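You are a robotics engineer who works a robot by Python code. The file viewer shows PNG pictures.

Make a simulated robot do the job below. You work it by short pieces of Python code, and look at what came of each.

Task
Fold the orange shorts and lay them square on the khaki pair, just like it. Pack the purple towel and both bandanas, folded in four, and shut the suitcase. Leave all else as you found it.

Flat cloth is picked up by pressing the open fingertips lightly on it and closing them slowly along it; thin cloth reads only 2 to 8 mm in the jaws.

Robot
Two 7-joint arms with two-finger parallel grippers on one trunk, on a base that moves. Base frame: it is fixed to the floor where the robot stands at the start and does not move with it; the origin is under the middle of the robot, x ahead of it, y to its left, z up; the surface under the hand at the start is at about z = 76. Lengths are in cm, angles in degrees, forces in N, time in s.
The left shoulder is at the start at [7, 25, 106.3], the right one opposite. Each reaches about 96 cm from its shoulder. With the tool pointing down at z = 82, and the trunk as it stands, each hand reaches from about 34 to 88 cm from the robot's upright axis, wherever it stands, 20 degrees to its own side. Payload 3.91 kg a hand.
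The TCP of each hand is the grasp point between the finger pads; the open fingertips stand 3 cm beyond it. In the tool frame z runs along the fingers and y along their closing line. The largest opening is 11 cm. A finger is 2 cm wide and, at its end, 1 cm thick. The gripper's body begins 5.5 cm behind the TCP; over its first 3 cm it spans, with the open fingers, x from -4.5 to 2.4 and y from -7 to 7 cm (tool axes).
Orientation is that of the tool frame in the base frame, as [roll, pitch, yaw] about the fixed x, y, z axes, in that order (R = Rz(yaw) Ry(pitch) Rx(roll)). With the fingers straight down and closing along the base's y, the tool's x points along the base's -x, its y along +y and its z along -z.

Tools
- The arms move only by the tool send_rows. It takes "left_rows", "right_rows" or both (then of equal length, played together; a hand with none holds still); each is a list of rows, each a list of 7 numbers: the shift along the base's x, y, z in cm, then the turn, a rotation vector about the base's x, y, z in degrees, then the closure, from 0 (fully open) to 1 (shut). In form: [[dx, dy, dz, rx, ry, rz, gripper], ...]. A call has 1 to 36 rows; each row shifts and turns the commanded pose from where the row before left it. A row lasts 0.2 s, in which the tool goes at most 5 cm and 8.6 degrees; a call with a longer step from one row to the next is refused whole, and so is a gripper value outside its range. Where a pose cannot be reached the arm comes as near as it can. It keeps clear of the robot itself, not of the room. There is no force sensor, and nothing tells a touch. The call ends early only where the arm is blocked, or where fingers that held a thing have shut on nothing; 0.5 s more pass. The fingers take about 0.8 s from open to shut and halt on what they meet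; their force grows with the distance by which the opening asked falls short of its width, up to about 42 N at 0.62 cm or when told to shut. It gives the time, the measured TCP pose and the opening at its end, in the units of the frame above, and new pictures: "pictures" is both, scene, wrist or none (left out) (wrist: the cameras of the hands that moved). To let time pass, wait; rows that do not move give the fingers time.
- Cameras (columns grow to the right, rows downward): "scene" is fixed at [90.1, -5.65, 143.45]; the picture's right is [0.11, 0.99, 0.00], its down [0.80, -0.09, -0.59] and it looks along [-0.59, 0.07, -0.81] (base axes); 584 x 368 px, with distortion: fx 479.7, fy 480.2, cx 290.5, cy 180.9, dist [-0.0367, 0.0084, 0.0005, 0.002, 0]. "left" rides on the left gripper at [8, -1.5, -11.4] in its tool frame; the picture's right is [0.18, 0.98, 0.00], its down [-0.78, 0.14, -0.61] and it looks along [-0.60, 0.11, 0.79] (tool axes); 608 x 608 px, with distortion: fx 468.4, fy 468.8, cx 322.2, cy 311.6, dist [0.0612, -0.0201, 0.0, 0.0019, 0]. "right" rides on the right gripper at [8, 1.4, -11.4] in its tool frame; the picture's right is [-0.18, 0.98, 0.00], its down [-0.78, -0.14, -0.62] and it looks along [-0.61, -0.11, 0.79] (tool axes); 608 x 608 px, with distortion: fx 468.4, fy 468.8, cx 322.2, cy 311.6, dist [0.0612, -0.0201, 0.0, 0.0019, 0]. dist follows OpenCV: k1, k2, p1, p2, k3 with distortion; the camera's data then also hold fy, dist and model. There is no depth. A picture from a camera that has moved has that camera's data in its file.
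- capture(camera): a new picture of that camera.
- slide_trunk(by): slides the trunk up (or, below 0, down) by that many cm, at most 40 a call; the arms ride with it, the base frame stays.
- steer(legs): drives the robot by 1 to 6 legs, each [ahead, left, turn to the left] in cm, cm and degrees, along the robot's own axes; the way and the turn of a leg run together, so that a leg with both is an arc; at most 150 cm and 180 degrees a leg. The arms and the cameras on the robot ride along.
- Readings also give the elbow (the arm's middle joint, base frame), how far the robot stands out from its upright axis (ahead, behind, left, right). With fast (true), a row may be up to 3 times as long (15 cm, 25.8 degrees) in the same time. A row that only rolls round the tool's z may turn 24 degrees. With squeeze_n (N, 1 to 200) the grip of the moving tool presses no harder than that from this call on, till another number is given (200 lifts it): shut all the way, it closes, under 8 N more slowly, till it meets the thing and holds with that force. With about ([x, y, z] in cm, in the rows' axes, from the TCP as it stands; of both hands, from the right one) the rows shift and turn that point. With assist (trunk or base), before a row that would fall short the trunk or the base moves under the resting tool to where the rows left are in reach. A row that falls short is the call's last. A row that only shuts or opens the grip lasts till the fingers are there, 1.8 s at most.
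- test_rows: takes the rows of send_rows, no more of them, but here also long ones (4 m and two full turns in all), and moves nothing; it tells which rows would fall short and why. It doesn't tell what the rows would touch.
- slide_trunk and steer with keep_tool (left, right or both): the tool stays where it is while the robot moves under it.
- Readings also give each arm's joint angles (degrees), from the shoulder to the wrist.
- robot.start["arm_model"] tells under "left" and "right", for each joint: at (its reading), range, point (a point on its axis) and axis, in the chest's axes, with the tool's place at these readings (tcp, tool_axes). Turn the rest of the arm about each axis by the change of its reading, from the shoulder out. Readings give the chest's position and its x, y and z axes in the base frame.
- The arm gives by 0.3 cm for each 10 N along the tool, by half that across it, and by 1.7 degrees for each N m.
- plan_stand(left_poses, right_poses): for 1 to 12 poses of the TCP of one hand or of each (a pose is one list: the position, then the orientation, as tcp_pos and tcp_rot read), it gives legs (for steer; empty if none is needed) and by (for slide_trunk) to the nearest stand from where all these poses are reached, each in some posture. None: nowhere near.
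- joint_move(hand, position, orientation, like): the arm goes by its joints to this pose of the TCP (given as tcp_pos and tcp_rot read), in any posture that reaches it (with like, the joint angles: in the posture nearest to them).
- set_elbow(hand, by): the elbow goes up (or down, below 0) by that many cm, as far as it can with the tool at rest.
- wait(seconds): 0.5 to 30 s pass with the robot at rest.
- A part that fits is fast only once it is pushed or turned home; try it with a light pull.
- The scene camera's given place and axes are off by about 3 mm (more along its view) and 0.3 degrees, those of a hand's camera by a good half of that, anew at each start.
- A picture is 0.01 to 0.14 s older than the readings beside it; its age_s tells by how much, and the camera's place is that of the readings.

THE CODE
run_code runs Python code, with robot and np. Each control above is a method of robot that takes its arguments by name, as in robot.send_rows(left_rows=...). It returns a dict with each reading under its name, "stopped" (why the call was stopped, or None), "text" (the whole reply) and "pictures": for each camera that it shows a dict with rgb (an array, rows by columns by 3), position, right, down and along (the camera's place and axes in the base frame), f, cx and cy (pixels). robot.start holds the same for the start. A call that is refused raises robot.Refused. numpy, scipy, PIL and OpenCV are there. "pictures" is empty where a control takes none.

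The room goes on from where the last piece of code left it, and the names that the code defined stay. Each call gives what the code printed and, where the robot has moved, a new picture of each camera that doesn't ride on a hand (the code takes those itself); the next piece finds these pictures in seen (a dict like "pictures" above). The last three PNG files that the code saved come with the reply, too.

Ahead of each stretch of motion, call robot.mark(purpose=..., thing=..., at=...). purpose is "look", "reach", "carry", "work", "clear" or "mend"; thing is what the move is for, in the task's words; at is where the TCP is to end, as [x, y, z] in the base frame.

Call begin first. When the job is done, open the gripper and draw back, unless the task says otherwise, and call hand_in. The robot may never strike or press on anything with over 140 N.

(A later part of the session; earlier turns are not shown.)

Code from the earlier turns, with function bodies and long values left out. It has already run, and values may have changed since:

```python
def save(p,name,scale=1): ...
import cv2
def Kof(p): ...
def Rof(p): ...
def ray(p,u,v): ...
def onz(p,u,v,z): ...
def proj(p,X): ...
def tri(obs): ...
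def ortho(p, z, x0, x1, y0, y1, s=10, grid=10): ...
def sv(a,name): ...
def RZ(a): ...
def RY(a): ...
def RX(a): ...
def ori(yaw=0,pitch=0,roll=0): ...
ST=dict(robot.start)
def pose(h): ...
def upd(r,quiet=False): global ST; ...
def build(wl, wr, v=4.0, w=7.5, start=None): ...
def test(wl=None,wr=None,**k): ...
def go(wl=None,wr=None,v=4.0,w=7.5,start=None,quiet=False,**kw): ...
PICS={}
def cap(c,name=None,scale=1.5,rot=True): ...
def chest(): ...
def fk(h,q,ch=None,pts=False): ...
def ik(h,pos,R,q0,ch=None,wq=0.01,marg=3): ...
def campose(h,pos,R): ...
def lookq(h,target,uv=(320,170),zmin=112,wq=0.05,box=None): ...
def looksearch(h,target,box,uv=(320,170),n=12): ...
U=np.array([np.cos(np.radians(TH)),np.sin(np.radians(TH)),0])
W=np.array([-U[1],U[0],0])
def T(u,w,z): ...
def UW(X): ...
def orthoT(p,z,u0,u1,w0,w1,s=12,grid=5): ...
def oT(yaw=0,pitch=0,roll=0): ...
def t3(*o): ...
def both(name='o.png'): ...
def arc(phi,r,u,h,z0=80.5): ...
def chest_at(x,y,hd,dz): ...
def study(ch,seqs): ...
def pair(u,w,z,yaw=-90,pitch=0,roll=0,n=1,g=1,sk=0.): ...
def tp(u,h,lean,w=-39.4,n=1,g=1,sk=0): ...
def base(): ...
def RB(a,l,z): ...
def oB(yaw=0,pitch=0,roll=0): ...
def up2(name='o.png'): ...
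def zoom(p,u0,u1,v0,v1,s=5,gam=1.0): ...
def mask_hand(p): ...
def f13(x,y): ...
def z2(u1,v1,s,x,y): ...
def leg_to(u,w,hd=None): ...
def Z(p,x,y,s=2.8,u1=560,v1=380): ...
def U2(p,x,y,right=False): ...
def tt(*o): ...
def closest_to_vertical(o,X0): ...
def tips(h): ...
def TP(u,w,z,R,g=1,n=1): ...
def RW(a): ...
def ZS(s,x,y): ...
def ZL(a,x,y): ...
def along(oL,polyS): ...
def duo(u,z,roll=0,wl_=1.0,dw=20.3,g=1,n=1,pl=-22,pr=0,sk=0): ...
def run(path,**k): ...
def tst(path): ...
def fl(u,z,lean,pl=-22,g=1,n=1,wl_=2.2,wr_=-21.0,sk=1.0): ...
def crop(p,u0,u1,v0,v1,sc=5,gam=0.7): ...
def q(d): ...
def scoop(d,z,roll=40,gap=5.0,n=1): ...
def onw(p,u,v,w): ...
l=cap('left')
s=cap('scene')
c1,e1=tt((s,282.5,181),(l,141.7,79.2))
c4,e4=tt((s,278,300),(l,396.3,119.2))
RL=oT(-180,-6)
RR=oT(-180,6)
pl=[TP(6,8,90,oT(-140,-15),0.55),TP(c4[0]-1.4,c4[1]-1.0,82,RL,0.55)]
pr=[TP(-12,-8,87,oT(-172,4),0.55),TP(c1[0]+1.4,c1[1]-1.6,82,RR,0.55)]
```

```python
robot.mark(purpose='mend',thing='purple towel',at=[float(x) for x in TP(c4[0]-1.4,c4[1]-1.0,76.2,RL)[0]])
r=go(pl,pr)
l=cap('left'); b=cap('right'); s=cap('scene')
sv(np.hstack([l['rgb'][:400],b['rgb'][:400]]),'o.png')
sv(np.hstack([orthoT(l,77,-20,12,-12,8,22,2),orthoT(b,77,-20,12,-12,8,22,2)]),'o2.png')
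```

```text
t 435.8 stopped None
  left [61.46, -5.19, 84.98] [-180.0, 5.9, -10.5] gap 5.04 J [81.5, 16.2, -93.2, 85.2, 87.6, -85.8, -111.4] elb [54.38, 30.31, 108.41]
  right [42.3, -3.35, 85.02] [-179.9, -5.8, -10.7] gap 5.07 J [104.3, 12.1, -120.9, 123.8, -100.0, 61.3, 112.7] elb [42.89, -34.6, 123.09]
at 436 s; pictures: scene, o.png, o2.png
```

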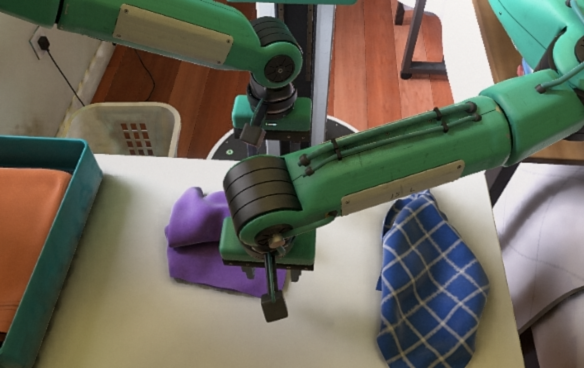

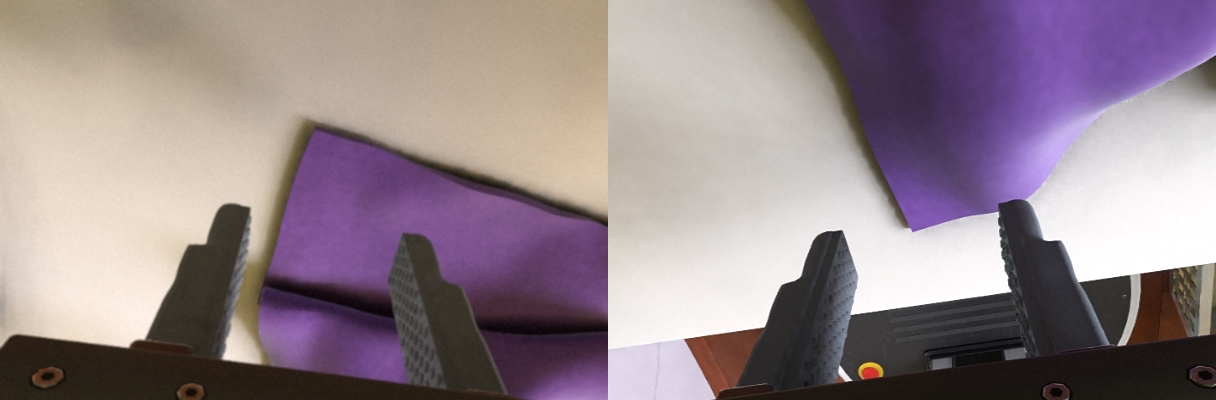

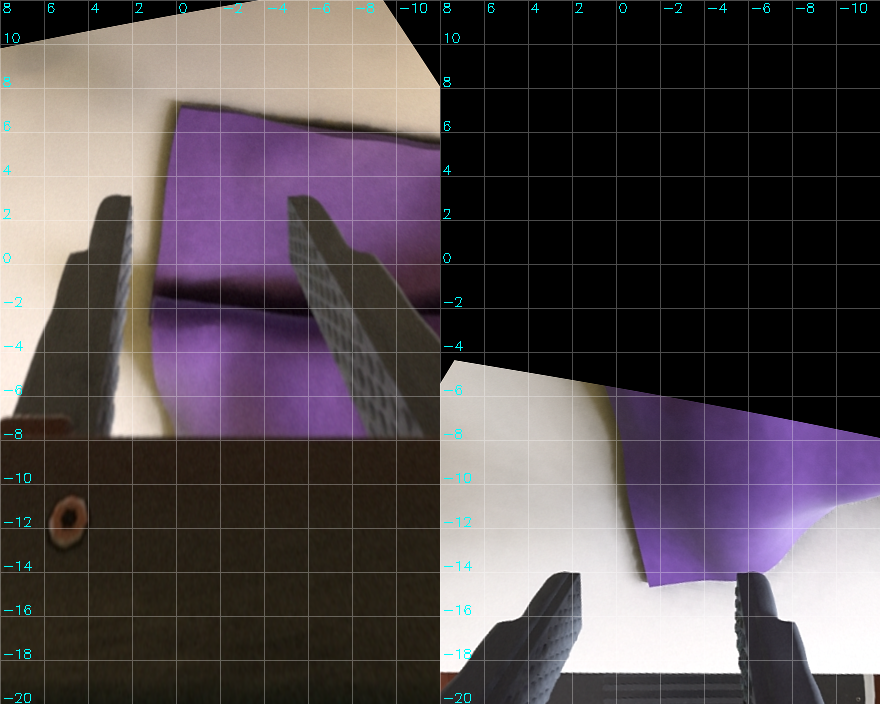

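```python
def pinch(al,ar,Rl,Rr,z=76.1,g0=0.55,n=7):
    wl=[TP(*al,z+2,Rl,g0,2),TP(*al,z,Rl,g0,2),(None,None,0.93,n),(None,None,1.0,2)] if al is not None else None
    wr=[TP(*ar,z+2,Rr,g0,2),TP(*ar,z,Rr,g0,2),(None,None,0.93,n),(None,None,1.0,2)] if ar is not None else None
    return go(wl,wr)
r=pinch((5.4,-1.0),(-13.1,-2.4),RL,RR)
l=cap('left'); b=cap('right')
sv(np.hstack([l['rgb'][:400],b['rgb'][:400]]),'o.png')
print(UW(tips('left')),UW(tips('right')))
```

```text
t 445.5 stopped None
  left [61.39, -5.34, 79.33] [179.5, 5.9, -10.7] gap 0.45 J [77.3, 15.2, -95.7, 82.0, 84.5, -81.3, -113.2] elb [53.91, 29.69, 105.6]
  right [42.4, -3.21, 79.41] [179.5, -6.0, -10.1] gap 0.45 J [98.6, 9.5, -125.4, 120.1, -106.8, 59.4, 114.6] elb [44.09, -33.1, 119.21]
[ 5.38 -1.15 76.35] [-13.06  -2.51  76.43]
at 446 s; pictures: scene, o.png
```

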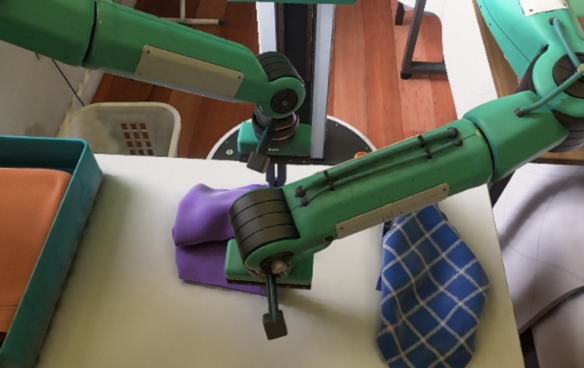

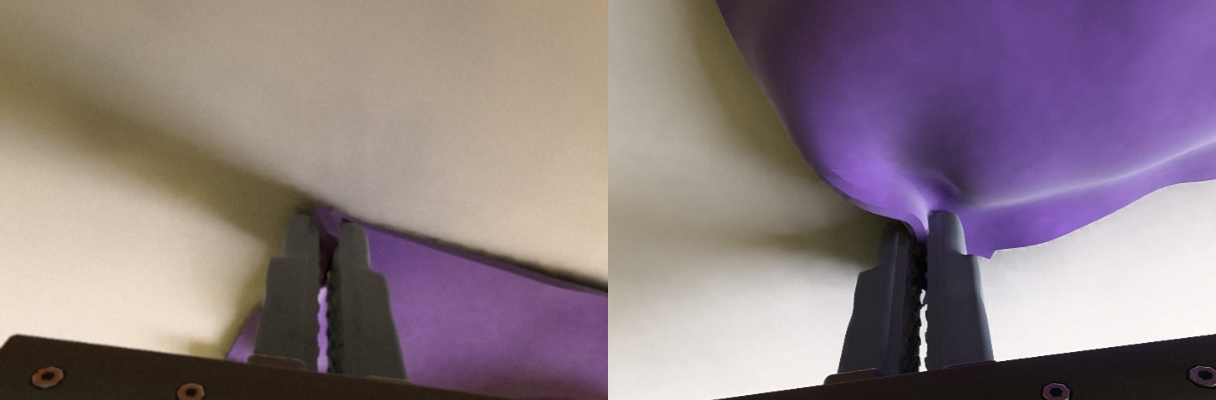

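```python
pl=[TP(7,-1,82,RL,1,2),TP(11,0,100,RL),TP(12.0,5,121.5,oT(-180,-12))]
pr=[TP(-12.5,-2,82,RR,1,2),TP(-11.3,-0.6,100,RR),TP(-11.2,4.3,121.5,oT(-180,12))]
r=test(pl,pr)
if 'short' not in r['text']:
    robot.mark(purpose='work',thing='purple towel',at=[float(x) for x in pl[-1][0]])
    r=go(pl,pr)
    l=cap('left'); b=cap('right')
    sv(np.hstack([l['rgb'][:400],b['rgb'][:400]]),'o.png')
```

```text
13 rows: every row is in reach
t 449.2 stopped None
  left [69.25, -0.49, 124.25] [-179.7, 12.2, -10.4] gap 0.45 J [119.0, 9.8, -99.5, 52.9, 124.2, -112.5, -133.8] elb [50.09, 26.59, 133.51]
  right [45.15, 3.26, 124.07] [-179.6, -11.8, -10.7] gap 0.42 J [134.0, 11.6, -90.3, 102.4, -58.2, 89.1, 91.2] elb [33.1, -32.29, 142.0]
at 449 s; pictures: scene, o.png
```

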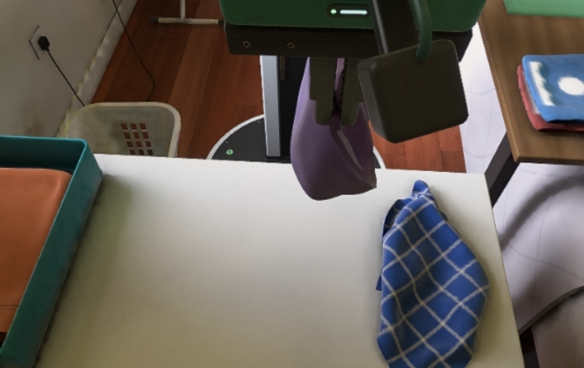

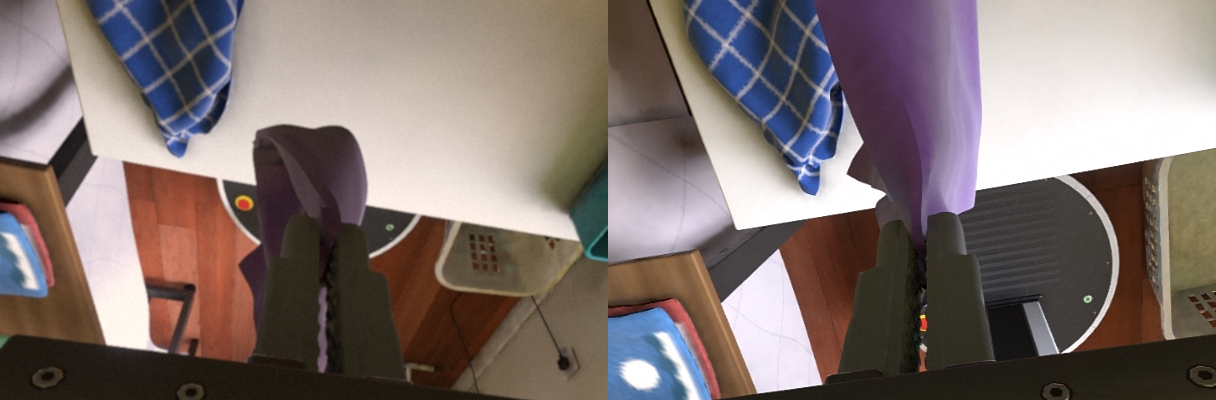

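```python
s=cap('scene')
sv(np.hstack([crop(s,270,400,40,215,5,0.55),cv2.resize(crop(l,220,390,110,345,4,0.55),(633,875))]),'o.png')
sv(crop(b,190,400,0,260,4,0.6),'o2.png')
print(tt((s,376,186),(l,254,146)), tt((s,318,199),(l,345,127)))
print(tt((b,239,174),(l,239,262)))
```

```text
(array([  5.32,   9.74, 105.05]), [0.63, 0.63]) (array([  9.29,   4.19, 107.91]), [0.46, 0.46])
(array([-11.35,  11.04, 100.23]), [0.68, 0.68])
at 452 s; pictures: o.png, o2.png
```

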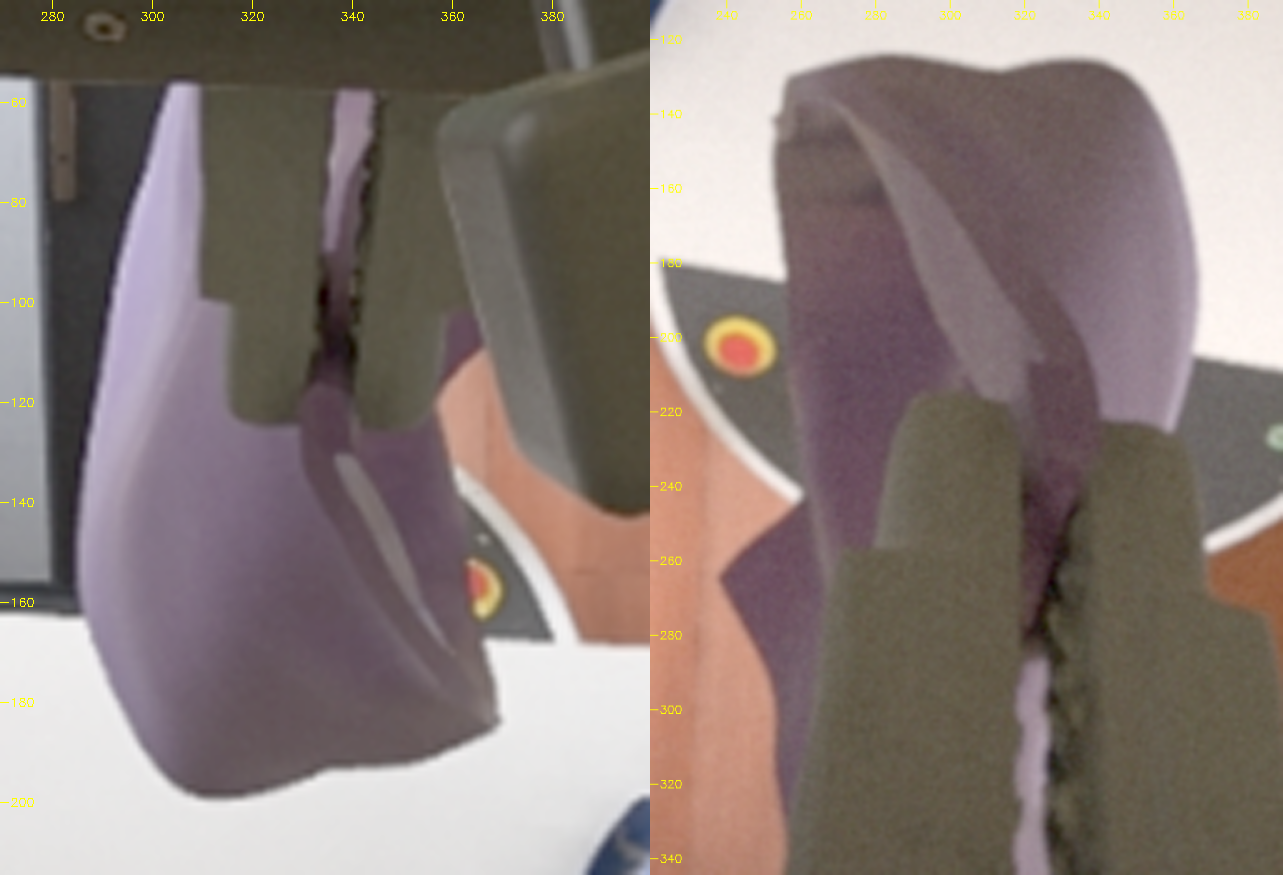

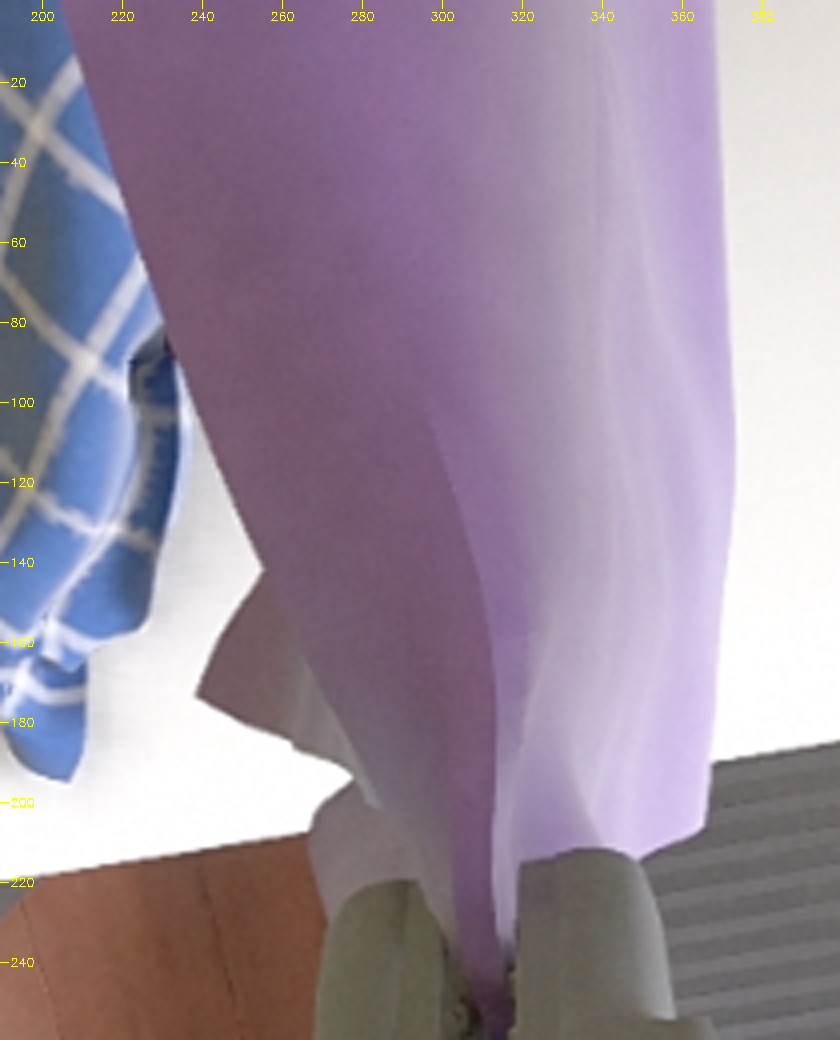

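```python
def RU(a): return Rotation.from_rotvec(np.radians(a)*np.array(U)) if 'Rotation' in globals() else None
from scipy.spatial.transform import Rotation
def RU(a): return Rotation.from_rotvec(np.radians(a)*np.array(U))   # +a leans fingers to +w
print((RU(30)*oT(0)).as_matrix()[:,2]@np.array(W))
pl=[TP(12.0,2,113,RU(-45)*oT(-180,-10))]
pr=[TP(-11.2,1.3,113,RU(-35)*oT(-180,10))]
r=test(pl,pr)
if 'short' not in r['text']:
    robot.mark(purpose='look',thing='purple towel',at=[float(x) for x in pl[-1][0]])
    r=go(pl,pr)
    l=cap('left'); b=cap('right'); s=cap('scene')
    sv(np.hstack([crop(l,0,608,0,380,1.3,0.6),crop(b,0,608,0,380,1.3,0.6)]),'o.png')
```

```text
0.5000000000000001
7 rows: every row is in reach
t 455.6 stopped None
  left [69.19, -1.46, 114.93] [134.5, 6.9, -17.7] gap 0.42 J [100.1, 30.2, -85.4, 75.5, 134.8, -76.5, -139.4] elb [52.5, 39.89, 120.89]
  right [45.1, 2.01, 115.4] [144.5, -8.3, -4.5] gap 0.42 J [139.3, -5.9, -108.6, 98.7, -53.3, 100.8, 83.8] elb [33.0, -20.0, 144.09]
at 456 s; pictures: scene, o.png
```

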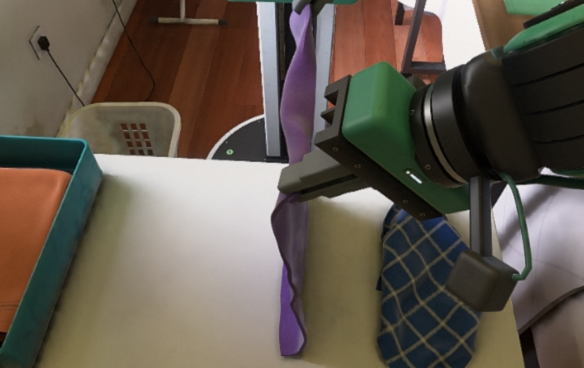

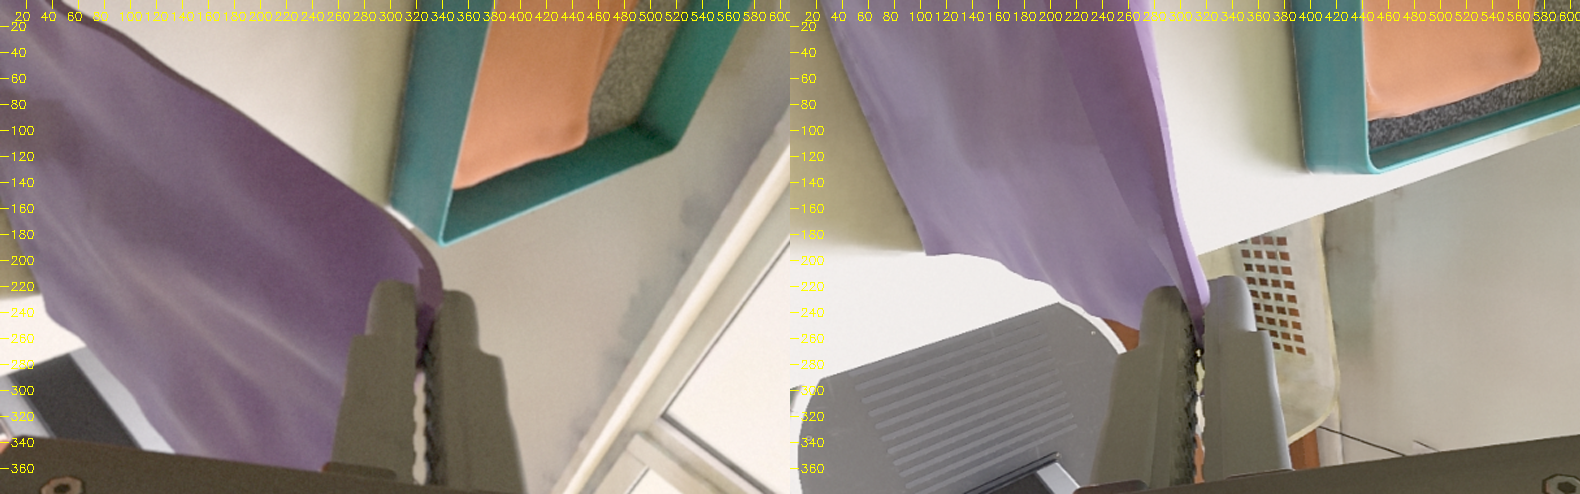

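```python
sv(np.hstack([crop(s,250,340,180,368,5,0.6),cv2.resize(crop(b,20,200,60,260,4,0.6),(846,940))]),'o.png')
for q_ in [(281,355),(290,356),(304,345)]: print(UW(onz(s,*q_,76.6)))
print(UW(onz(b,105,196,76.6)), tt((b,105,196),(l,35,240)))
```

```text
[14.48  1.07 76.6 ]
[14.53  2.31 76.6 ]
[12.88  4.14 76.6 ]
[-13.26   3.05  76.6 ] (array([-13.11,   3.2 ,  77.62]), [0.02, 0.02])
at 456 s; pictures: o.png
```

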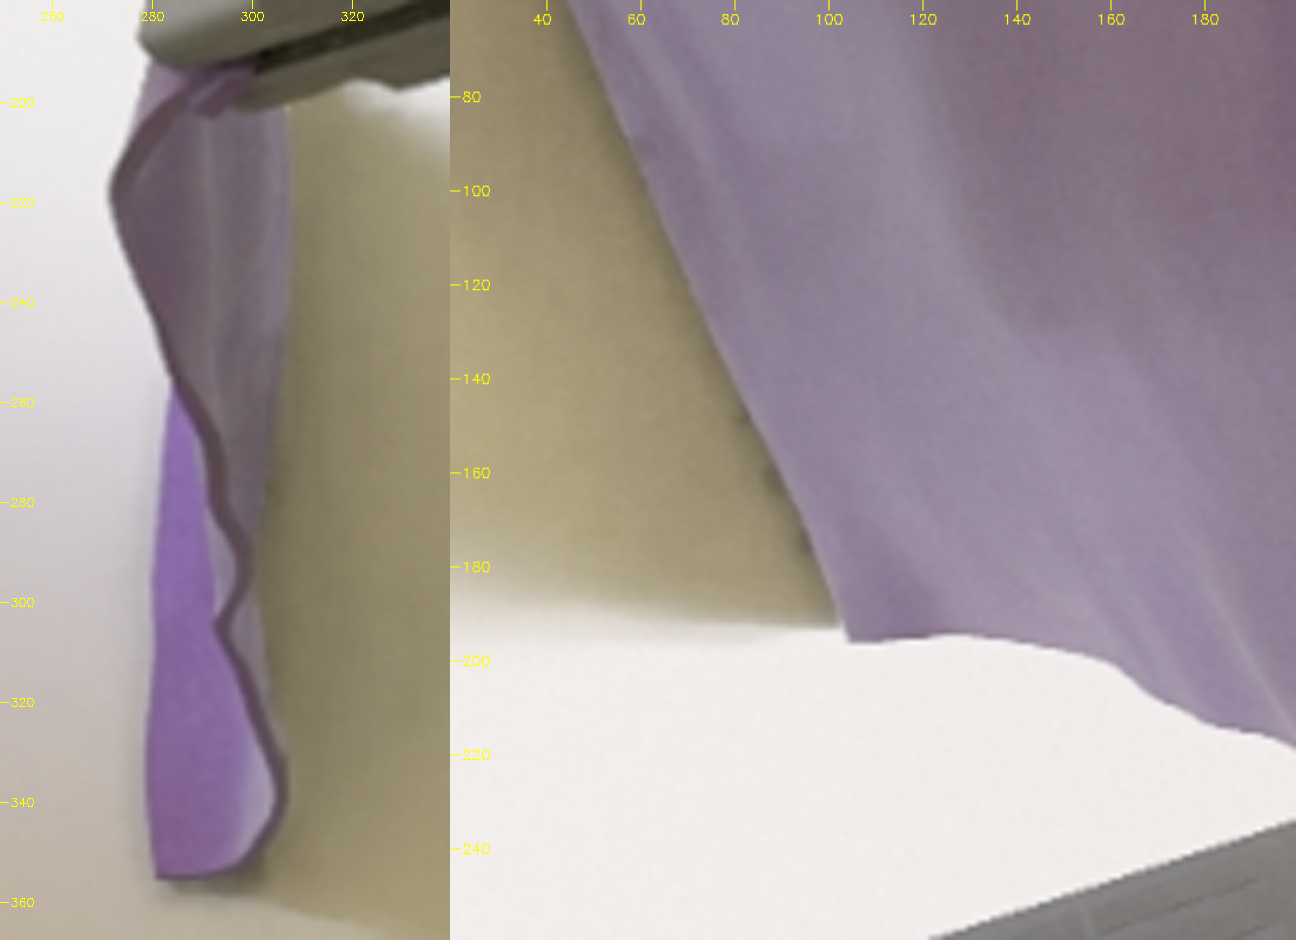

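```python
RL=RU(-30)*oT(-180,-10); RR=RU(-30)*oT(-180,10)
def two(w,z,n=1,g=1,ul=12.0,ur=-11.2,Rl=None,Rr=None,dw=-0.7): return (TP(ul,w,z,RL if Rl is None else Rl,g,n),TP(ur,w+dw,z,RR if Rr is None else Rr,g,n))
path=[two(7.5,117.8,3),two(7.5,116.2,3),two(4.5,114.4,2),two(0,113,3),two(-6,110,3),two(-12,104.5,3),two(-16.5,97.5,3)]
r=tst(path)
if 'short' not in r['text']:
    robot.mark(purpose='work',thing='purple towel',at=[float(x) for x in path[-1][0][0]])
    r=run(path)
    l=cap('left'); b=cap('right'); s=cap('scene')
    sv(np.hstack([crop(l,0,608,0,380,1.3,0.6),crop(b,0,608,0,380,1.3,0.6)]),'o.png')
    sv(orthoT(s,76.7,-20,18,-25,15,18,5),'o2.png')
```

```text
20 rows: every row is in reach
t 462.7 stopped None
  left [65.56, -20.33, 100.12] [150.0, 8.6, -15.3] gap 0.42 J [95.4, 4.1, -96.1, 62.5, 123.1, -69.0, -130.5] elb [54.2, 21.79, 118.09]
  right [41.66, -16.62, 100.02] [149.8, -8.8, -5.6] gap 0.42 J [131.0, 15.4, -125.5, 129.5, -75.8, 81.4, 94.7] elb [34.29, -35.51, 139.2]
at 463 s; pictures: scene, o.png, o2.png
```

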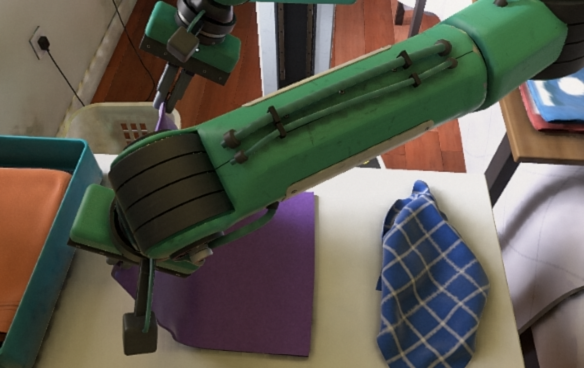

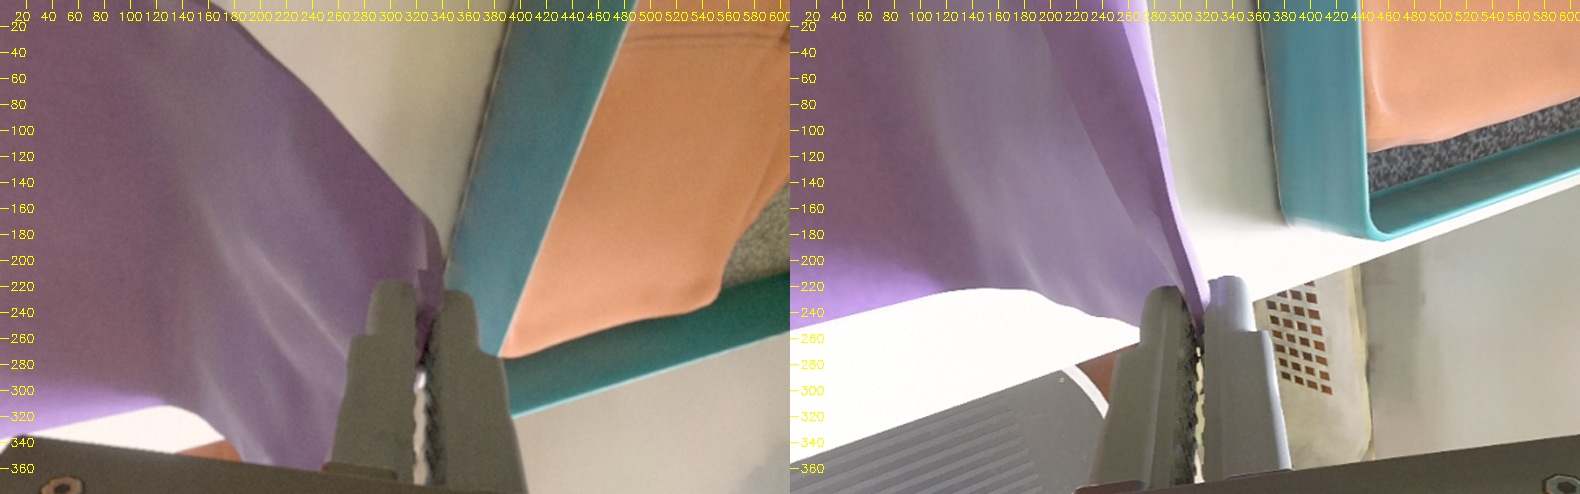

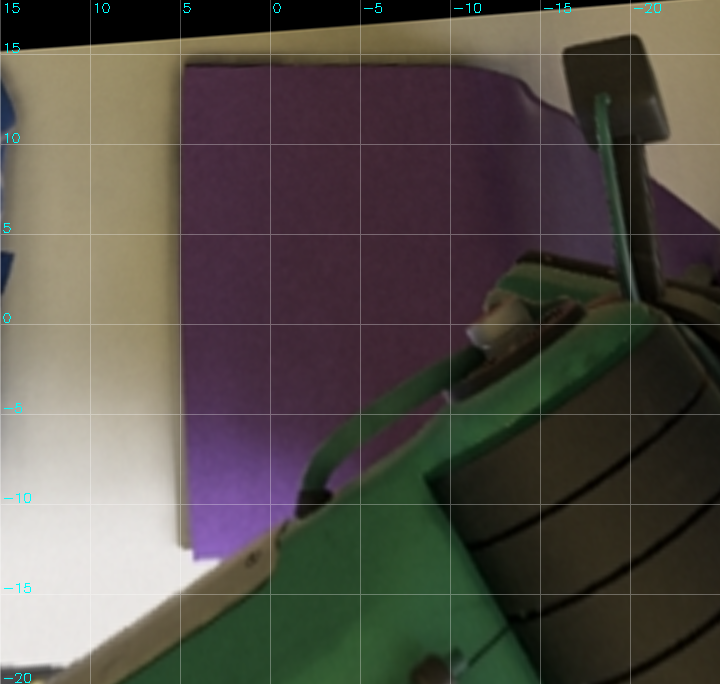

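```python
RL2=RU(-22)*oT(-180,-8); RR2=RU(-22)*oT(-180,8)
k=dict(ul=12.5,ur=-11.1,dw=-0.9)
path=[two(-11,92.5,3,**k),two(-5,86,3,**k),two(0,80.8,3,Rl=RL2,Rr=RR2,**k),two(1.6,78.3,2,Rl=RL2,Rr=RR2,**k)]
r=run(path)
l=cap('left'); b=cap('right'); s=cap('scene')
sv(np.hstack([crop(l,0,608,0,380,1.3,0.6),crop(b,0,608,0,380,1.3,0.6)]),'o.png')
sv(np.hstack([orthoT(l,77.5,-18,18,-12,10,20,2),orthoT(b,77.5,-18,18,-12,10,20,2)]),'o2.png')
```

```text
t 467.6 stopped None
  left [69.25, -2.75, 81.07] [157.6, 7.8, -13.5] gap 0.42 J [84.6, 21.0, -105.6, 71.8, 113.7, -61.5, -139.9] elb [54.2, 33.59, 110.42]
  right [45.07, 0.6, 81.09] [157.6, -7.3, -7.5] gap 0.42 J [103.2, -8.8, -126.2, 105.2, -86.4, 73.7, 107.5] elb [45.4, -20.4, 122.3]
at 468 s; pictures: scene, o.png, o2.png
```

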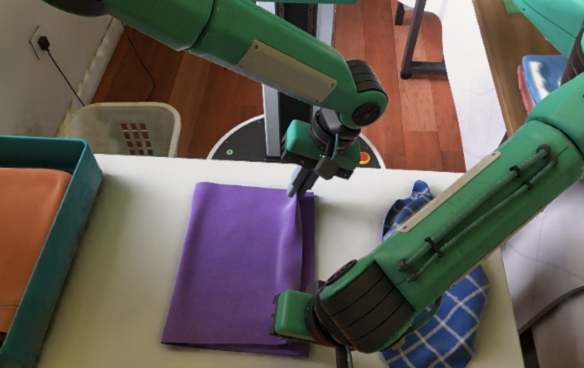

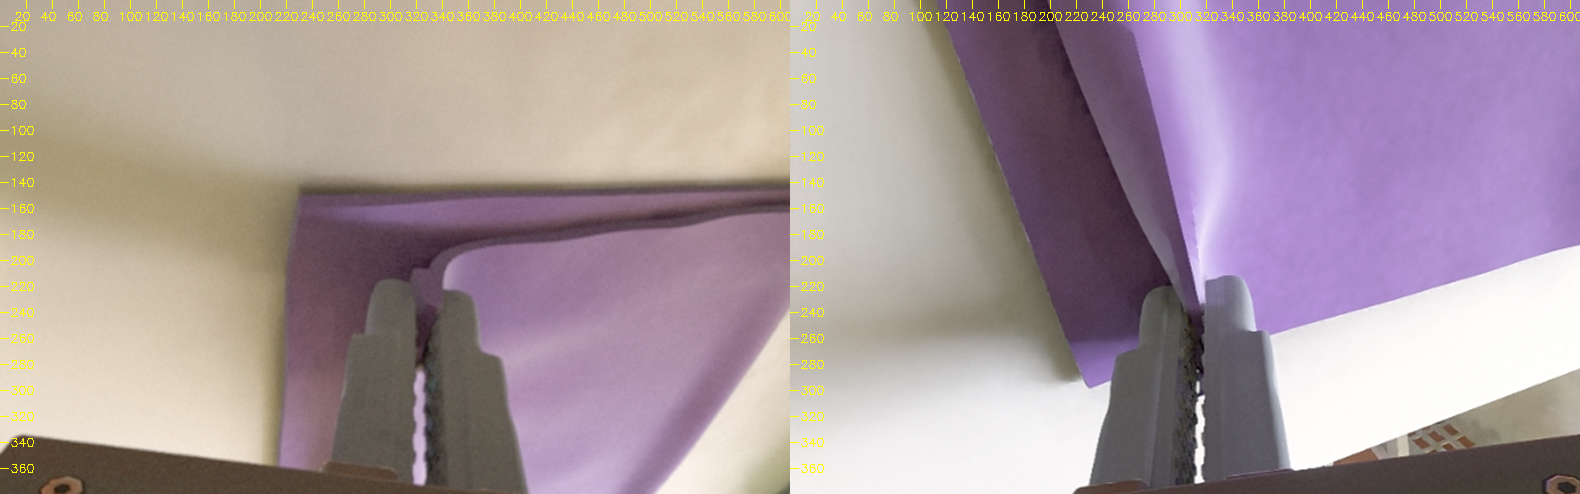

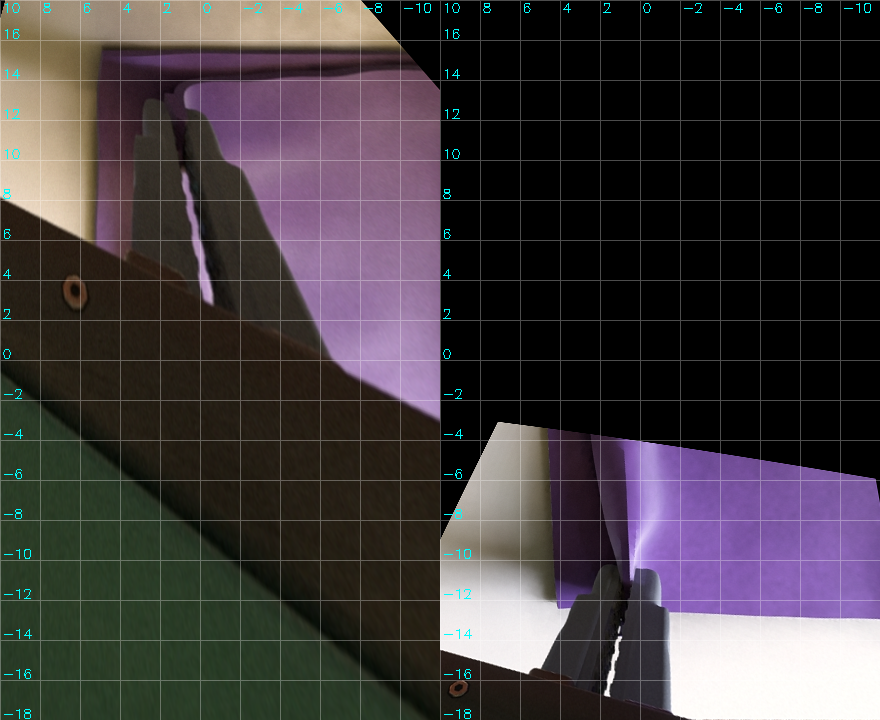

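```python
k=dict(ul=13.2,ur=-10.9,dw=-0.9,Rl=RL2,Rr=RR2)
robot.mark(purpose='clear',thing='purple towel',at=[float(x) for x in TP(13,6,86,RL2)[0]])
r=run([two(1.9,78.1,1,**k),two(4.2,79.0,5,g=0.55,**k),two(5.5,84,2,g=0.55,**k)])
RL=oT(-90,-8); RR=oT(-90,8)
pl=[TP(-2,9,89,oT(-125,-10),0.55),TP(-11.5,3.0,84,RL,0.55)]
pr=[TP(-12,-12,88,oT(-125,8),0.55),TP(-11.5,-13.5,84,RR,0.55)]
r=test(pl,pr)
s=cap('scene')
sv(orthoT(s,77.3,-20,18,-25,15,18,5),'o2.png')
```

```text
t 470.4 stopped None
  left [70.52, 0.82, 86.81] [157.5, 7.1, -13.5] gap 4.92 J [89.7, 26.2, -104.6, 75.8, 115.8, -65.4, -140.5] elb [53.8, 37.21, 113.62]
  right [45.84, 4.54, 86.79] [157.9, -7.3, -7.5] gap 4.98 J [106.2, -10.0, -118.2, 102.4, -81.1, 80.3, 104.9] elb [44.9, -19.41, 124.19]
13 rows: every row is in reach
at 470 s; pictures: scene, o2.png
```

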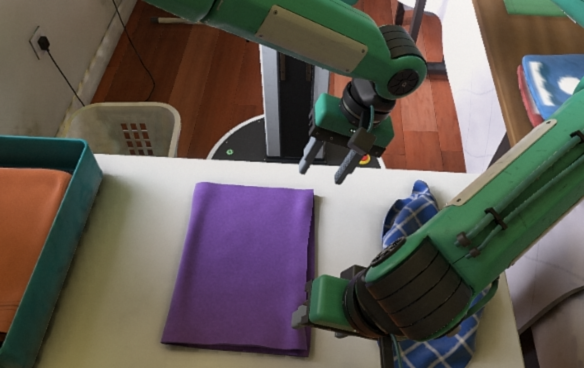

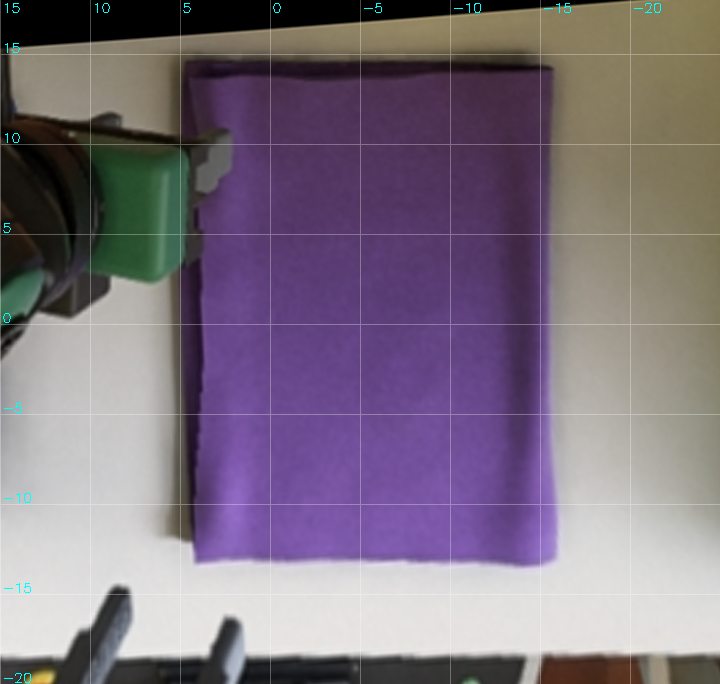

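```python
l=cap('left'); b=cap('right')
sv(np.hstack([crop(l,0,608,0,380,1.3,0.7),crop(b,0,608,0,380,1.3,0.7)]),'o.png')
sv(crop(s,40,240,80,180,5,0.8),'s.png')
for z in (25,35,45): print(z,[np.round(UW(onz(s,*q_,z)),1) for q_ in [(180,125),(170,106),(176,150),(90,104)]])
print({k_:v for k_,v in ST.items() if 'stand' in k_ or 'base' in k_ or 'chest' in k_})
print(list(PICS.keys()))
```

```text
25 [array([-73.7, -41.3,  25. ]), array([-82.3, -46.7,  25. ]), array([-62.7, -40.3,  25. ]), array([-81.4, -75.3,  25. ])]
35 [array([-64.6, -37.5,  35. ]), array([-72.5, -42.5,  35. ]), array([-54.6, -36.6,  35. ]), array([-71.7, -68.6,  35. ])]
45 [array([-55.5, -33.7,  45. ]), array([-62.7, -38.2,  45. ]), array([-46.4, -32.9,  45. ]), array([-61.9, -61.9,  45. ])]
{'stands out': [79.0, 29.0, 49.0, 32.0], 'chest position': [4.11, 4.55, 114.21], 'chest axes': [[0.9847, -0.1742, -0.0044], [0.1742, 0.9847, -0.0012], [0.0045, 0.0004, 1.0]]}
['L1', 'R1', 'S1', 'L2', 'R2', 'L3', 'R3', 'L4', 'R4', 'L5', 'R5', 'L8', 'R8', 'L9', 'L10', 'R10', 'L11', 'R11', 'L12', 'R12', 'L13', 'R13', 'L14', 'R14', 'L15', 'R15', 'L16', 'L17', 'L18', 'R18', 'L19', 'R19', 'L20', 'R20', 'L21', 'L22', 'S22', 'tw1', 'tw2', 'tw3', 'tw4']
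at 470 s; pictures: o.png, s.png
```

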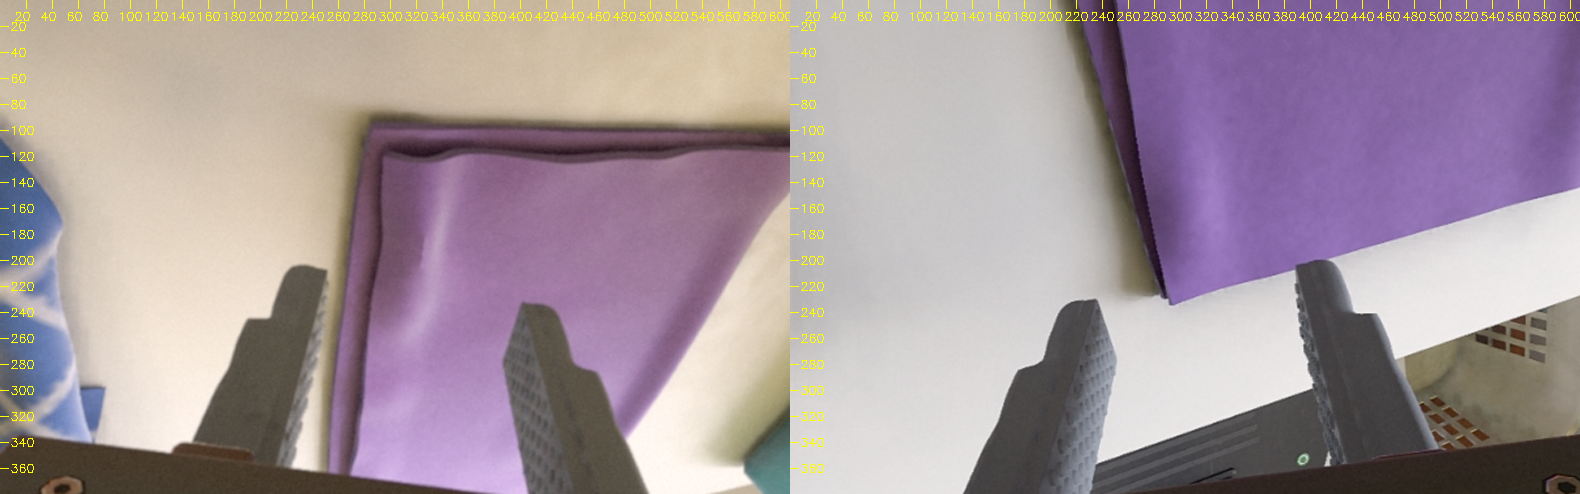

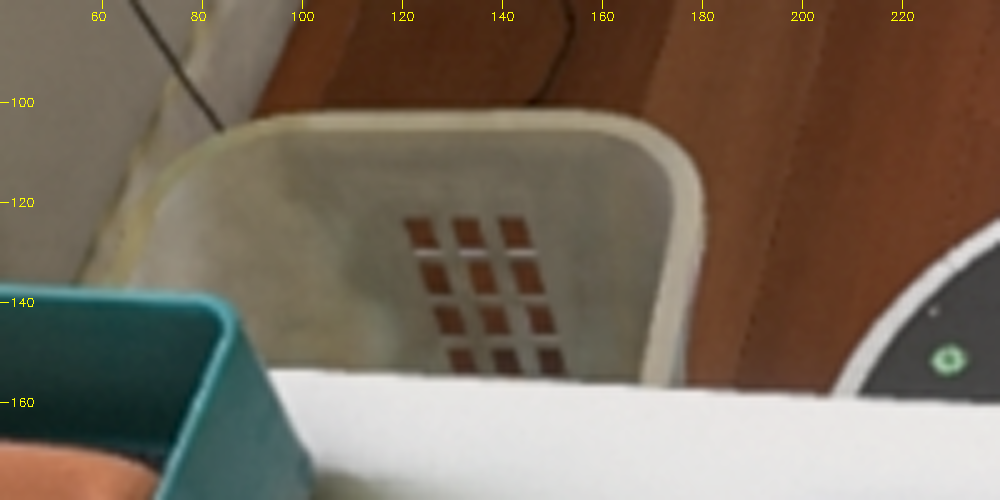

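```python
robot.mark(purpose='reach',thing='purple towel',at=[float(x) for x in TP(-11.5,3.0,76.3,RL)[0]])
pl=[TP(2,9,89,oT(-135,-10),0.55),TP(-11.3,2.9,83,RL,0.55)]
pr=[TP(-12,-11,88,oT(-135,8),0.55),TP(-11.3,-14.2,83,RR,0.55)]
r=go(pl,pr)
l=cap('left'); b=cap('right'); s=cap('scene')
sv(np.hstack([l['rgb'][:400],b['rgb'][:400]]),'o.png')
sv(np.hstack([orthoT(l,77.6,-18,-2,-6,10,30,2),orthoT(b,77.8,-18,-2,-22,-6,30,2)]),'o2.png')
```

```text
t 474.4 stopped None
  left [45.53, 2.12, 85.87] [-179.5, 8.1, 79.5] gap 4.92 J [108.5, 22.0, -126.4, 123.9, 88.0, -48.5, 6.7] elb [52.71, 34.89, 125.29]
  right [42.19, -15.51, 86.02] [-179.7, -8.3, 79.3] gap 4.98 J [106.1, 37.9, -125.6, 129.3, -96.3, 54.0, -0.4] elb [33.2, -49.8, 122.4]
at 474 s; pictures: scene, o.png, o2.png
```

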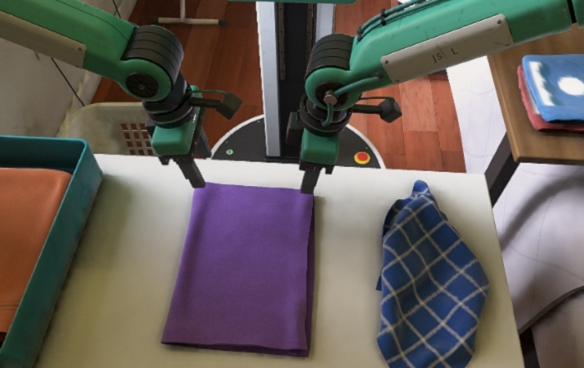

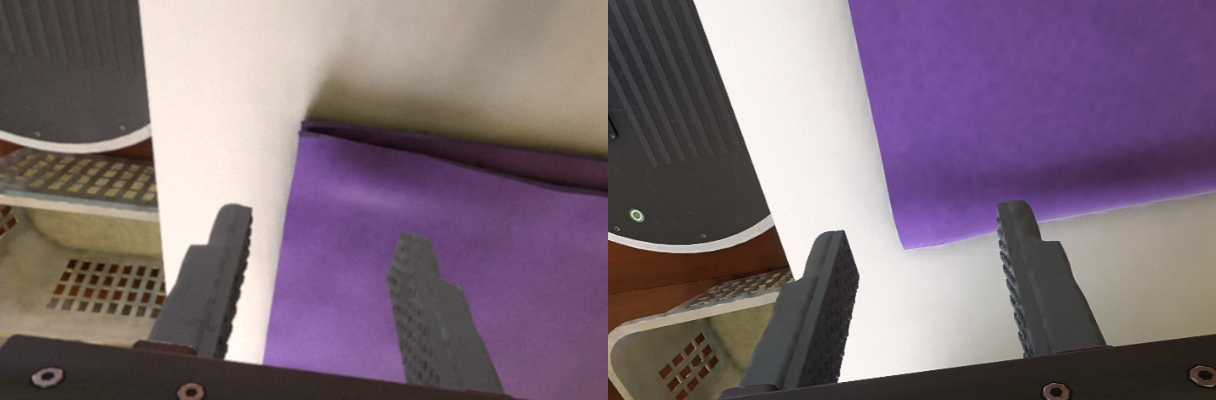

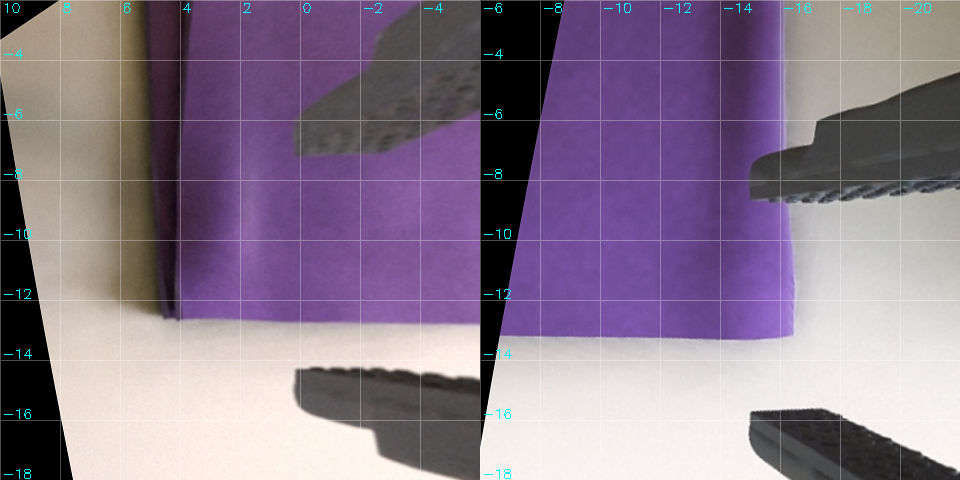

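```python
RL=oT(-90,-8,5); RR=oT(-90,8,5)
r=pinch((-11.15,2.7),(-11.6,-14.5),RL,RR,z=76.05)
l=cap('left'); b=cap('right')
sv(np.hstack([crop(l,150,500,100,380,2.2,0.7),crop(b,150,500,100,380,2.2,0.7)]),'o.png')
print(UW(tips('left')),UW(tips('right')))
```

```text
t 488.6 stopped None
  left [45.35, 1.86, 79.47] [174.6, 8.2, 79.4] gap 0.54 J [99.1, 20.6, -128.1, 123.0, 67.7, -49.9, 18.9] elb [54.19, 33.7, 119.21]
  right [41.69, -15.6, 79.29] [174.0, -8.2, 79.7] gap 1.26 J [95.1, 37.8, -126.4, 129.1, -117.6, 54.7, 9.9] elb [34.18, -49.9, 116.08]
[-11.11   2.61  76.51] [-11.5  -14.37  76.34]
at 489 s; pictures: scene, o.png
```

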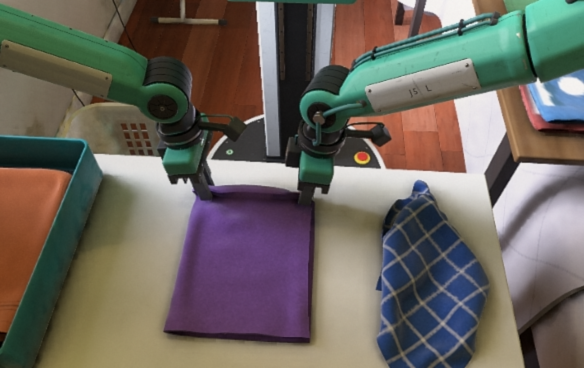

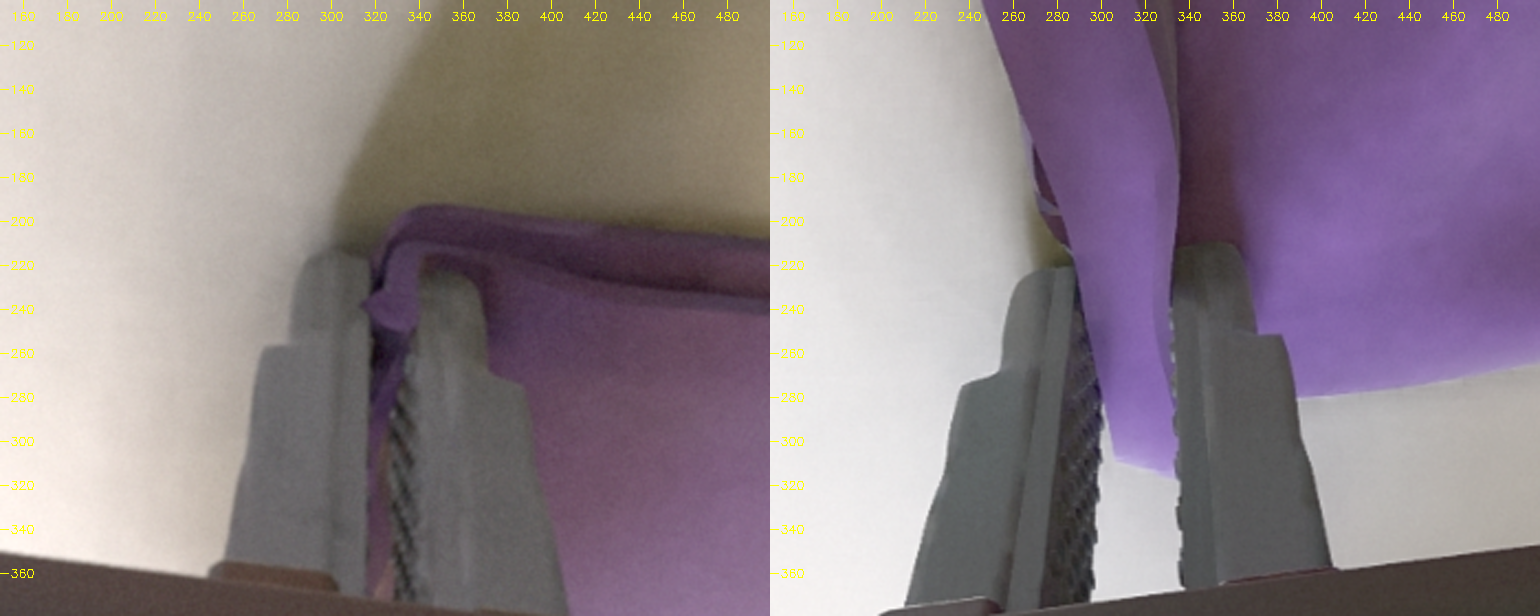

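```python
robot.mark(purpose='carry',thing='purple towel',at=[float(x) for x in TP(4,-38,112,RL)[0]])
RL=oT(-90,-8,15); RR=oT(-90,8,15)
r=go([TP(-9.5,2.6,82,RL,1,2),TP(-5,2.0,92,RL)],[TP(-9.8,-14.4,82,RR,1,2),TP(-5.2,-15.0,92,RR)])
l=cap('left'); b=cap('right'); s=cap('scene')
sv(np.hstack([crop(l,150,550,0,380,2,0.7),crop(b,150,550,0,380,2,0.7)]),'o.png')
```

```text
t 490.7 stopped None
  left [50.69, 0.26, 94.4] [165.6, 7.7, 79.6] gap 0.45 J [115.4, 23.8, -119.5, 124.3, 82.5, -56.4, 11.6] elb [50.91, 36.29, 129.71]
  right [47.26, -17.31, 94.55] [165.8, -8.0, 79.5] gap 1.23 J [112.9, 42.4, -118.4, 130.8, -100.4, 61.2, 1.2] elb [29.9, -51.61, 125.61]
at 491 s; pictures: scene, o.png
```

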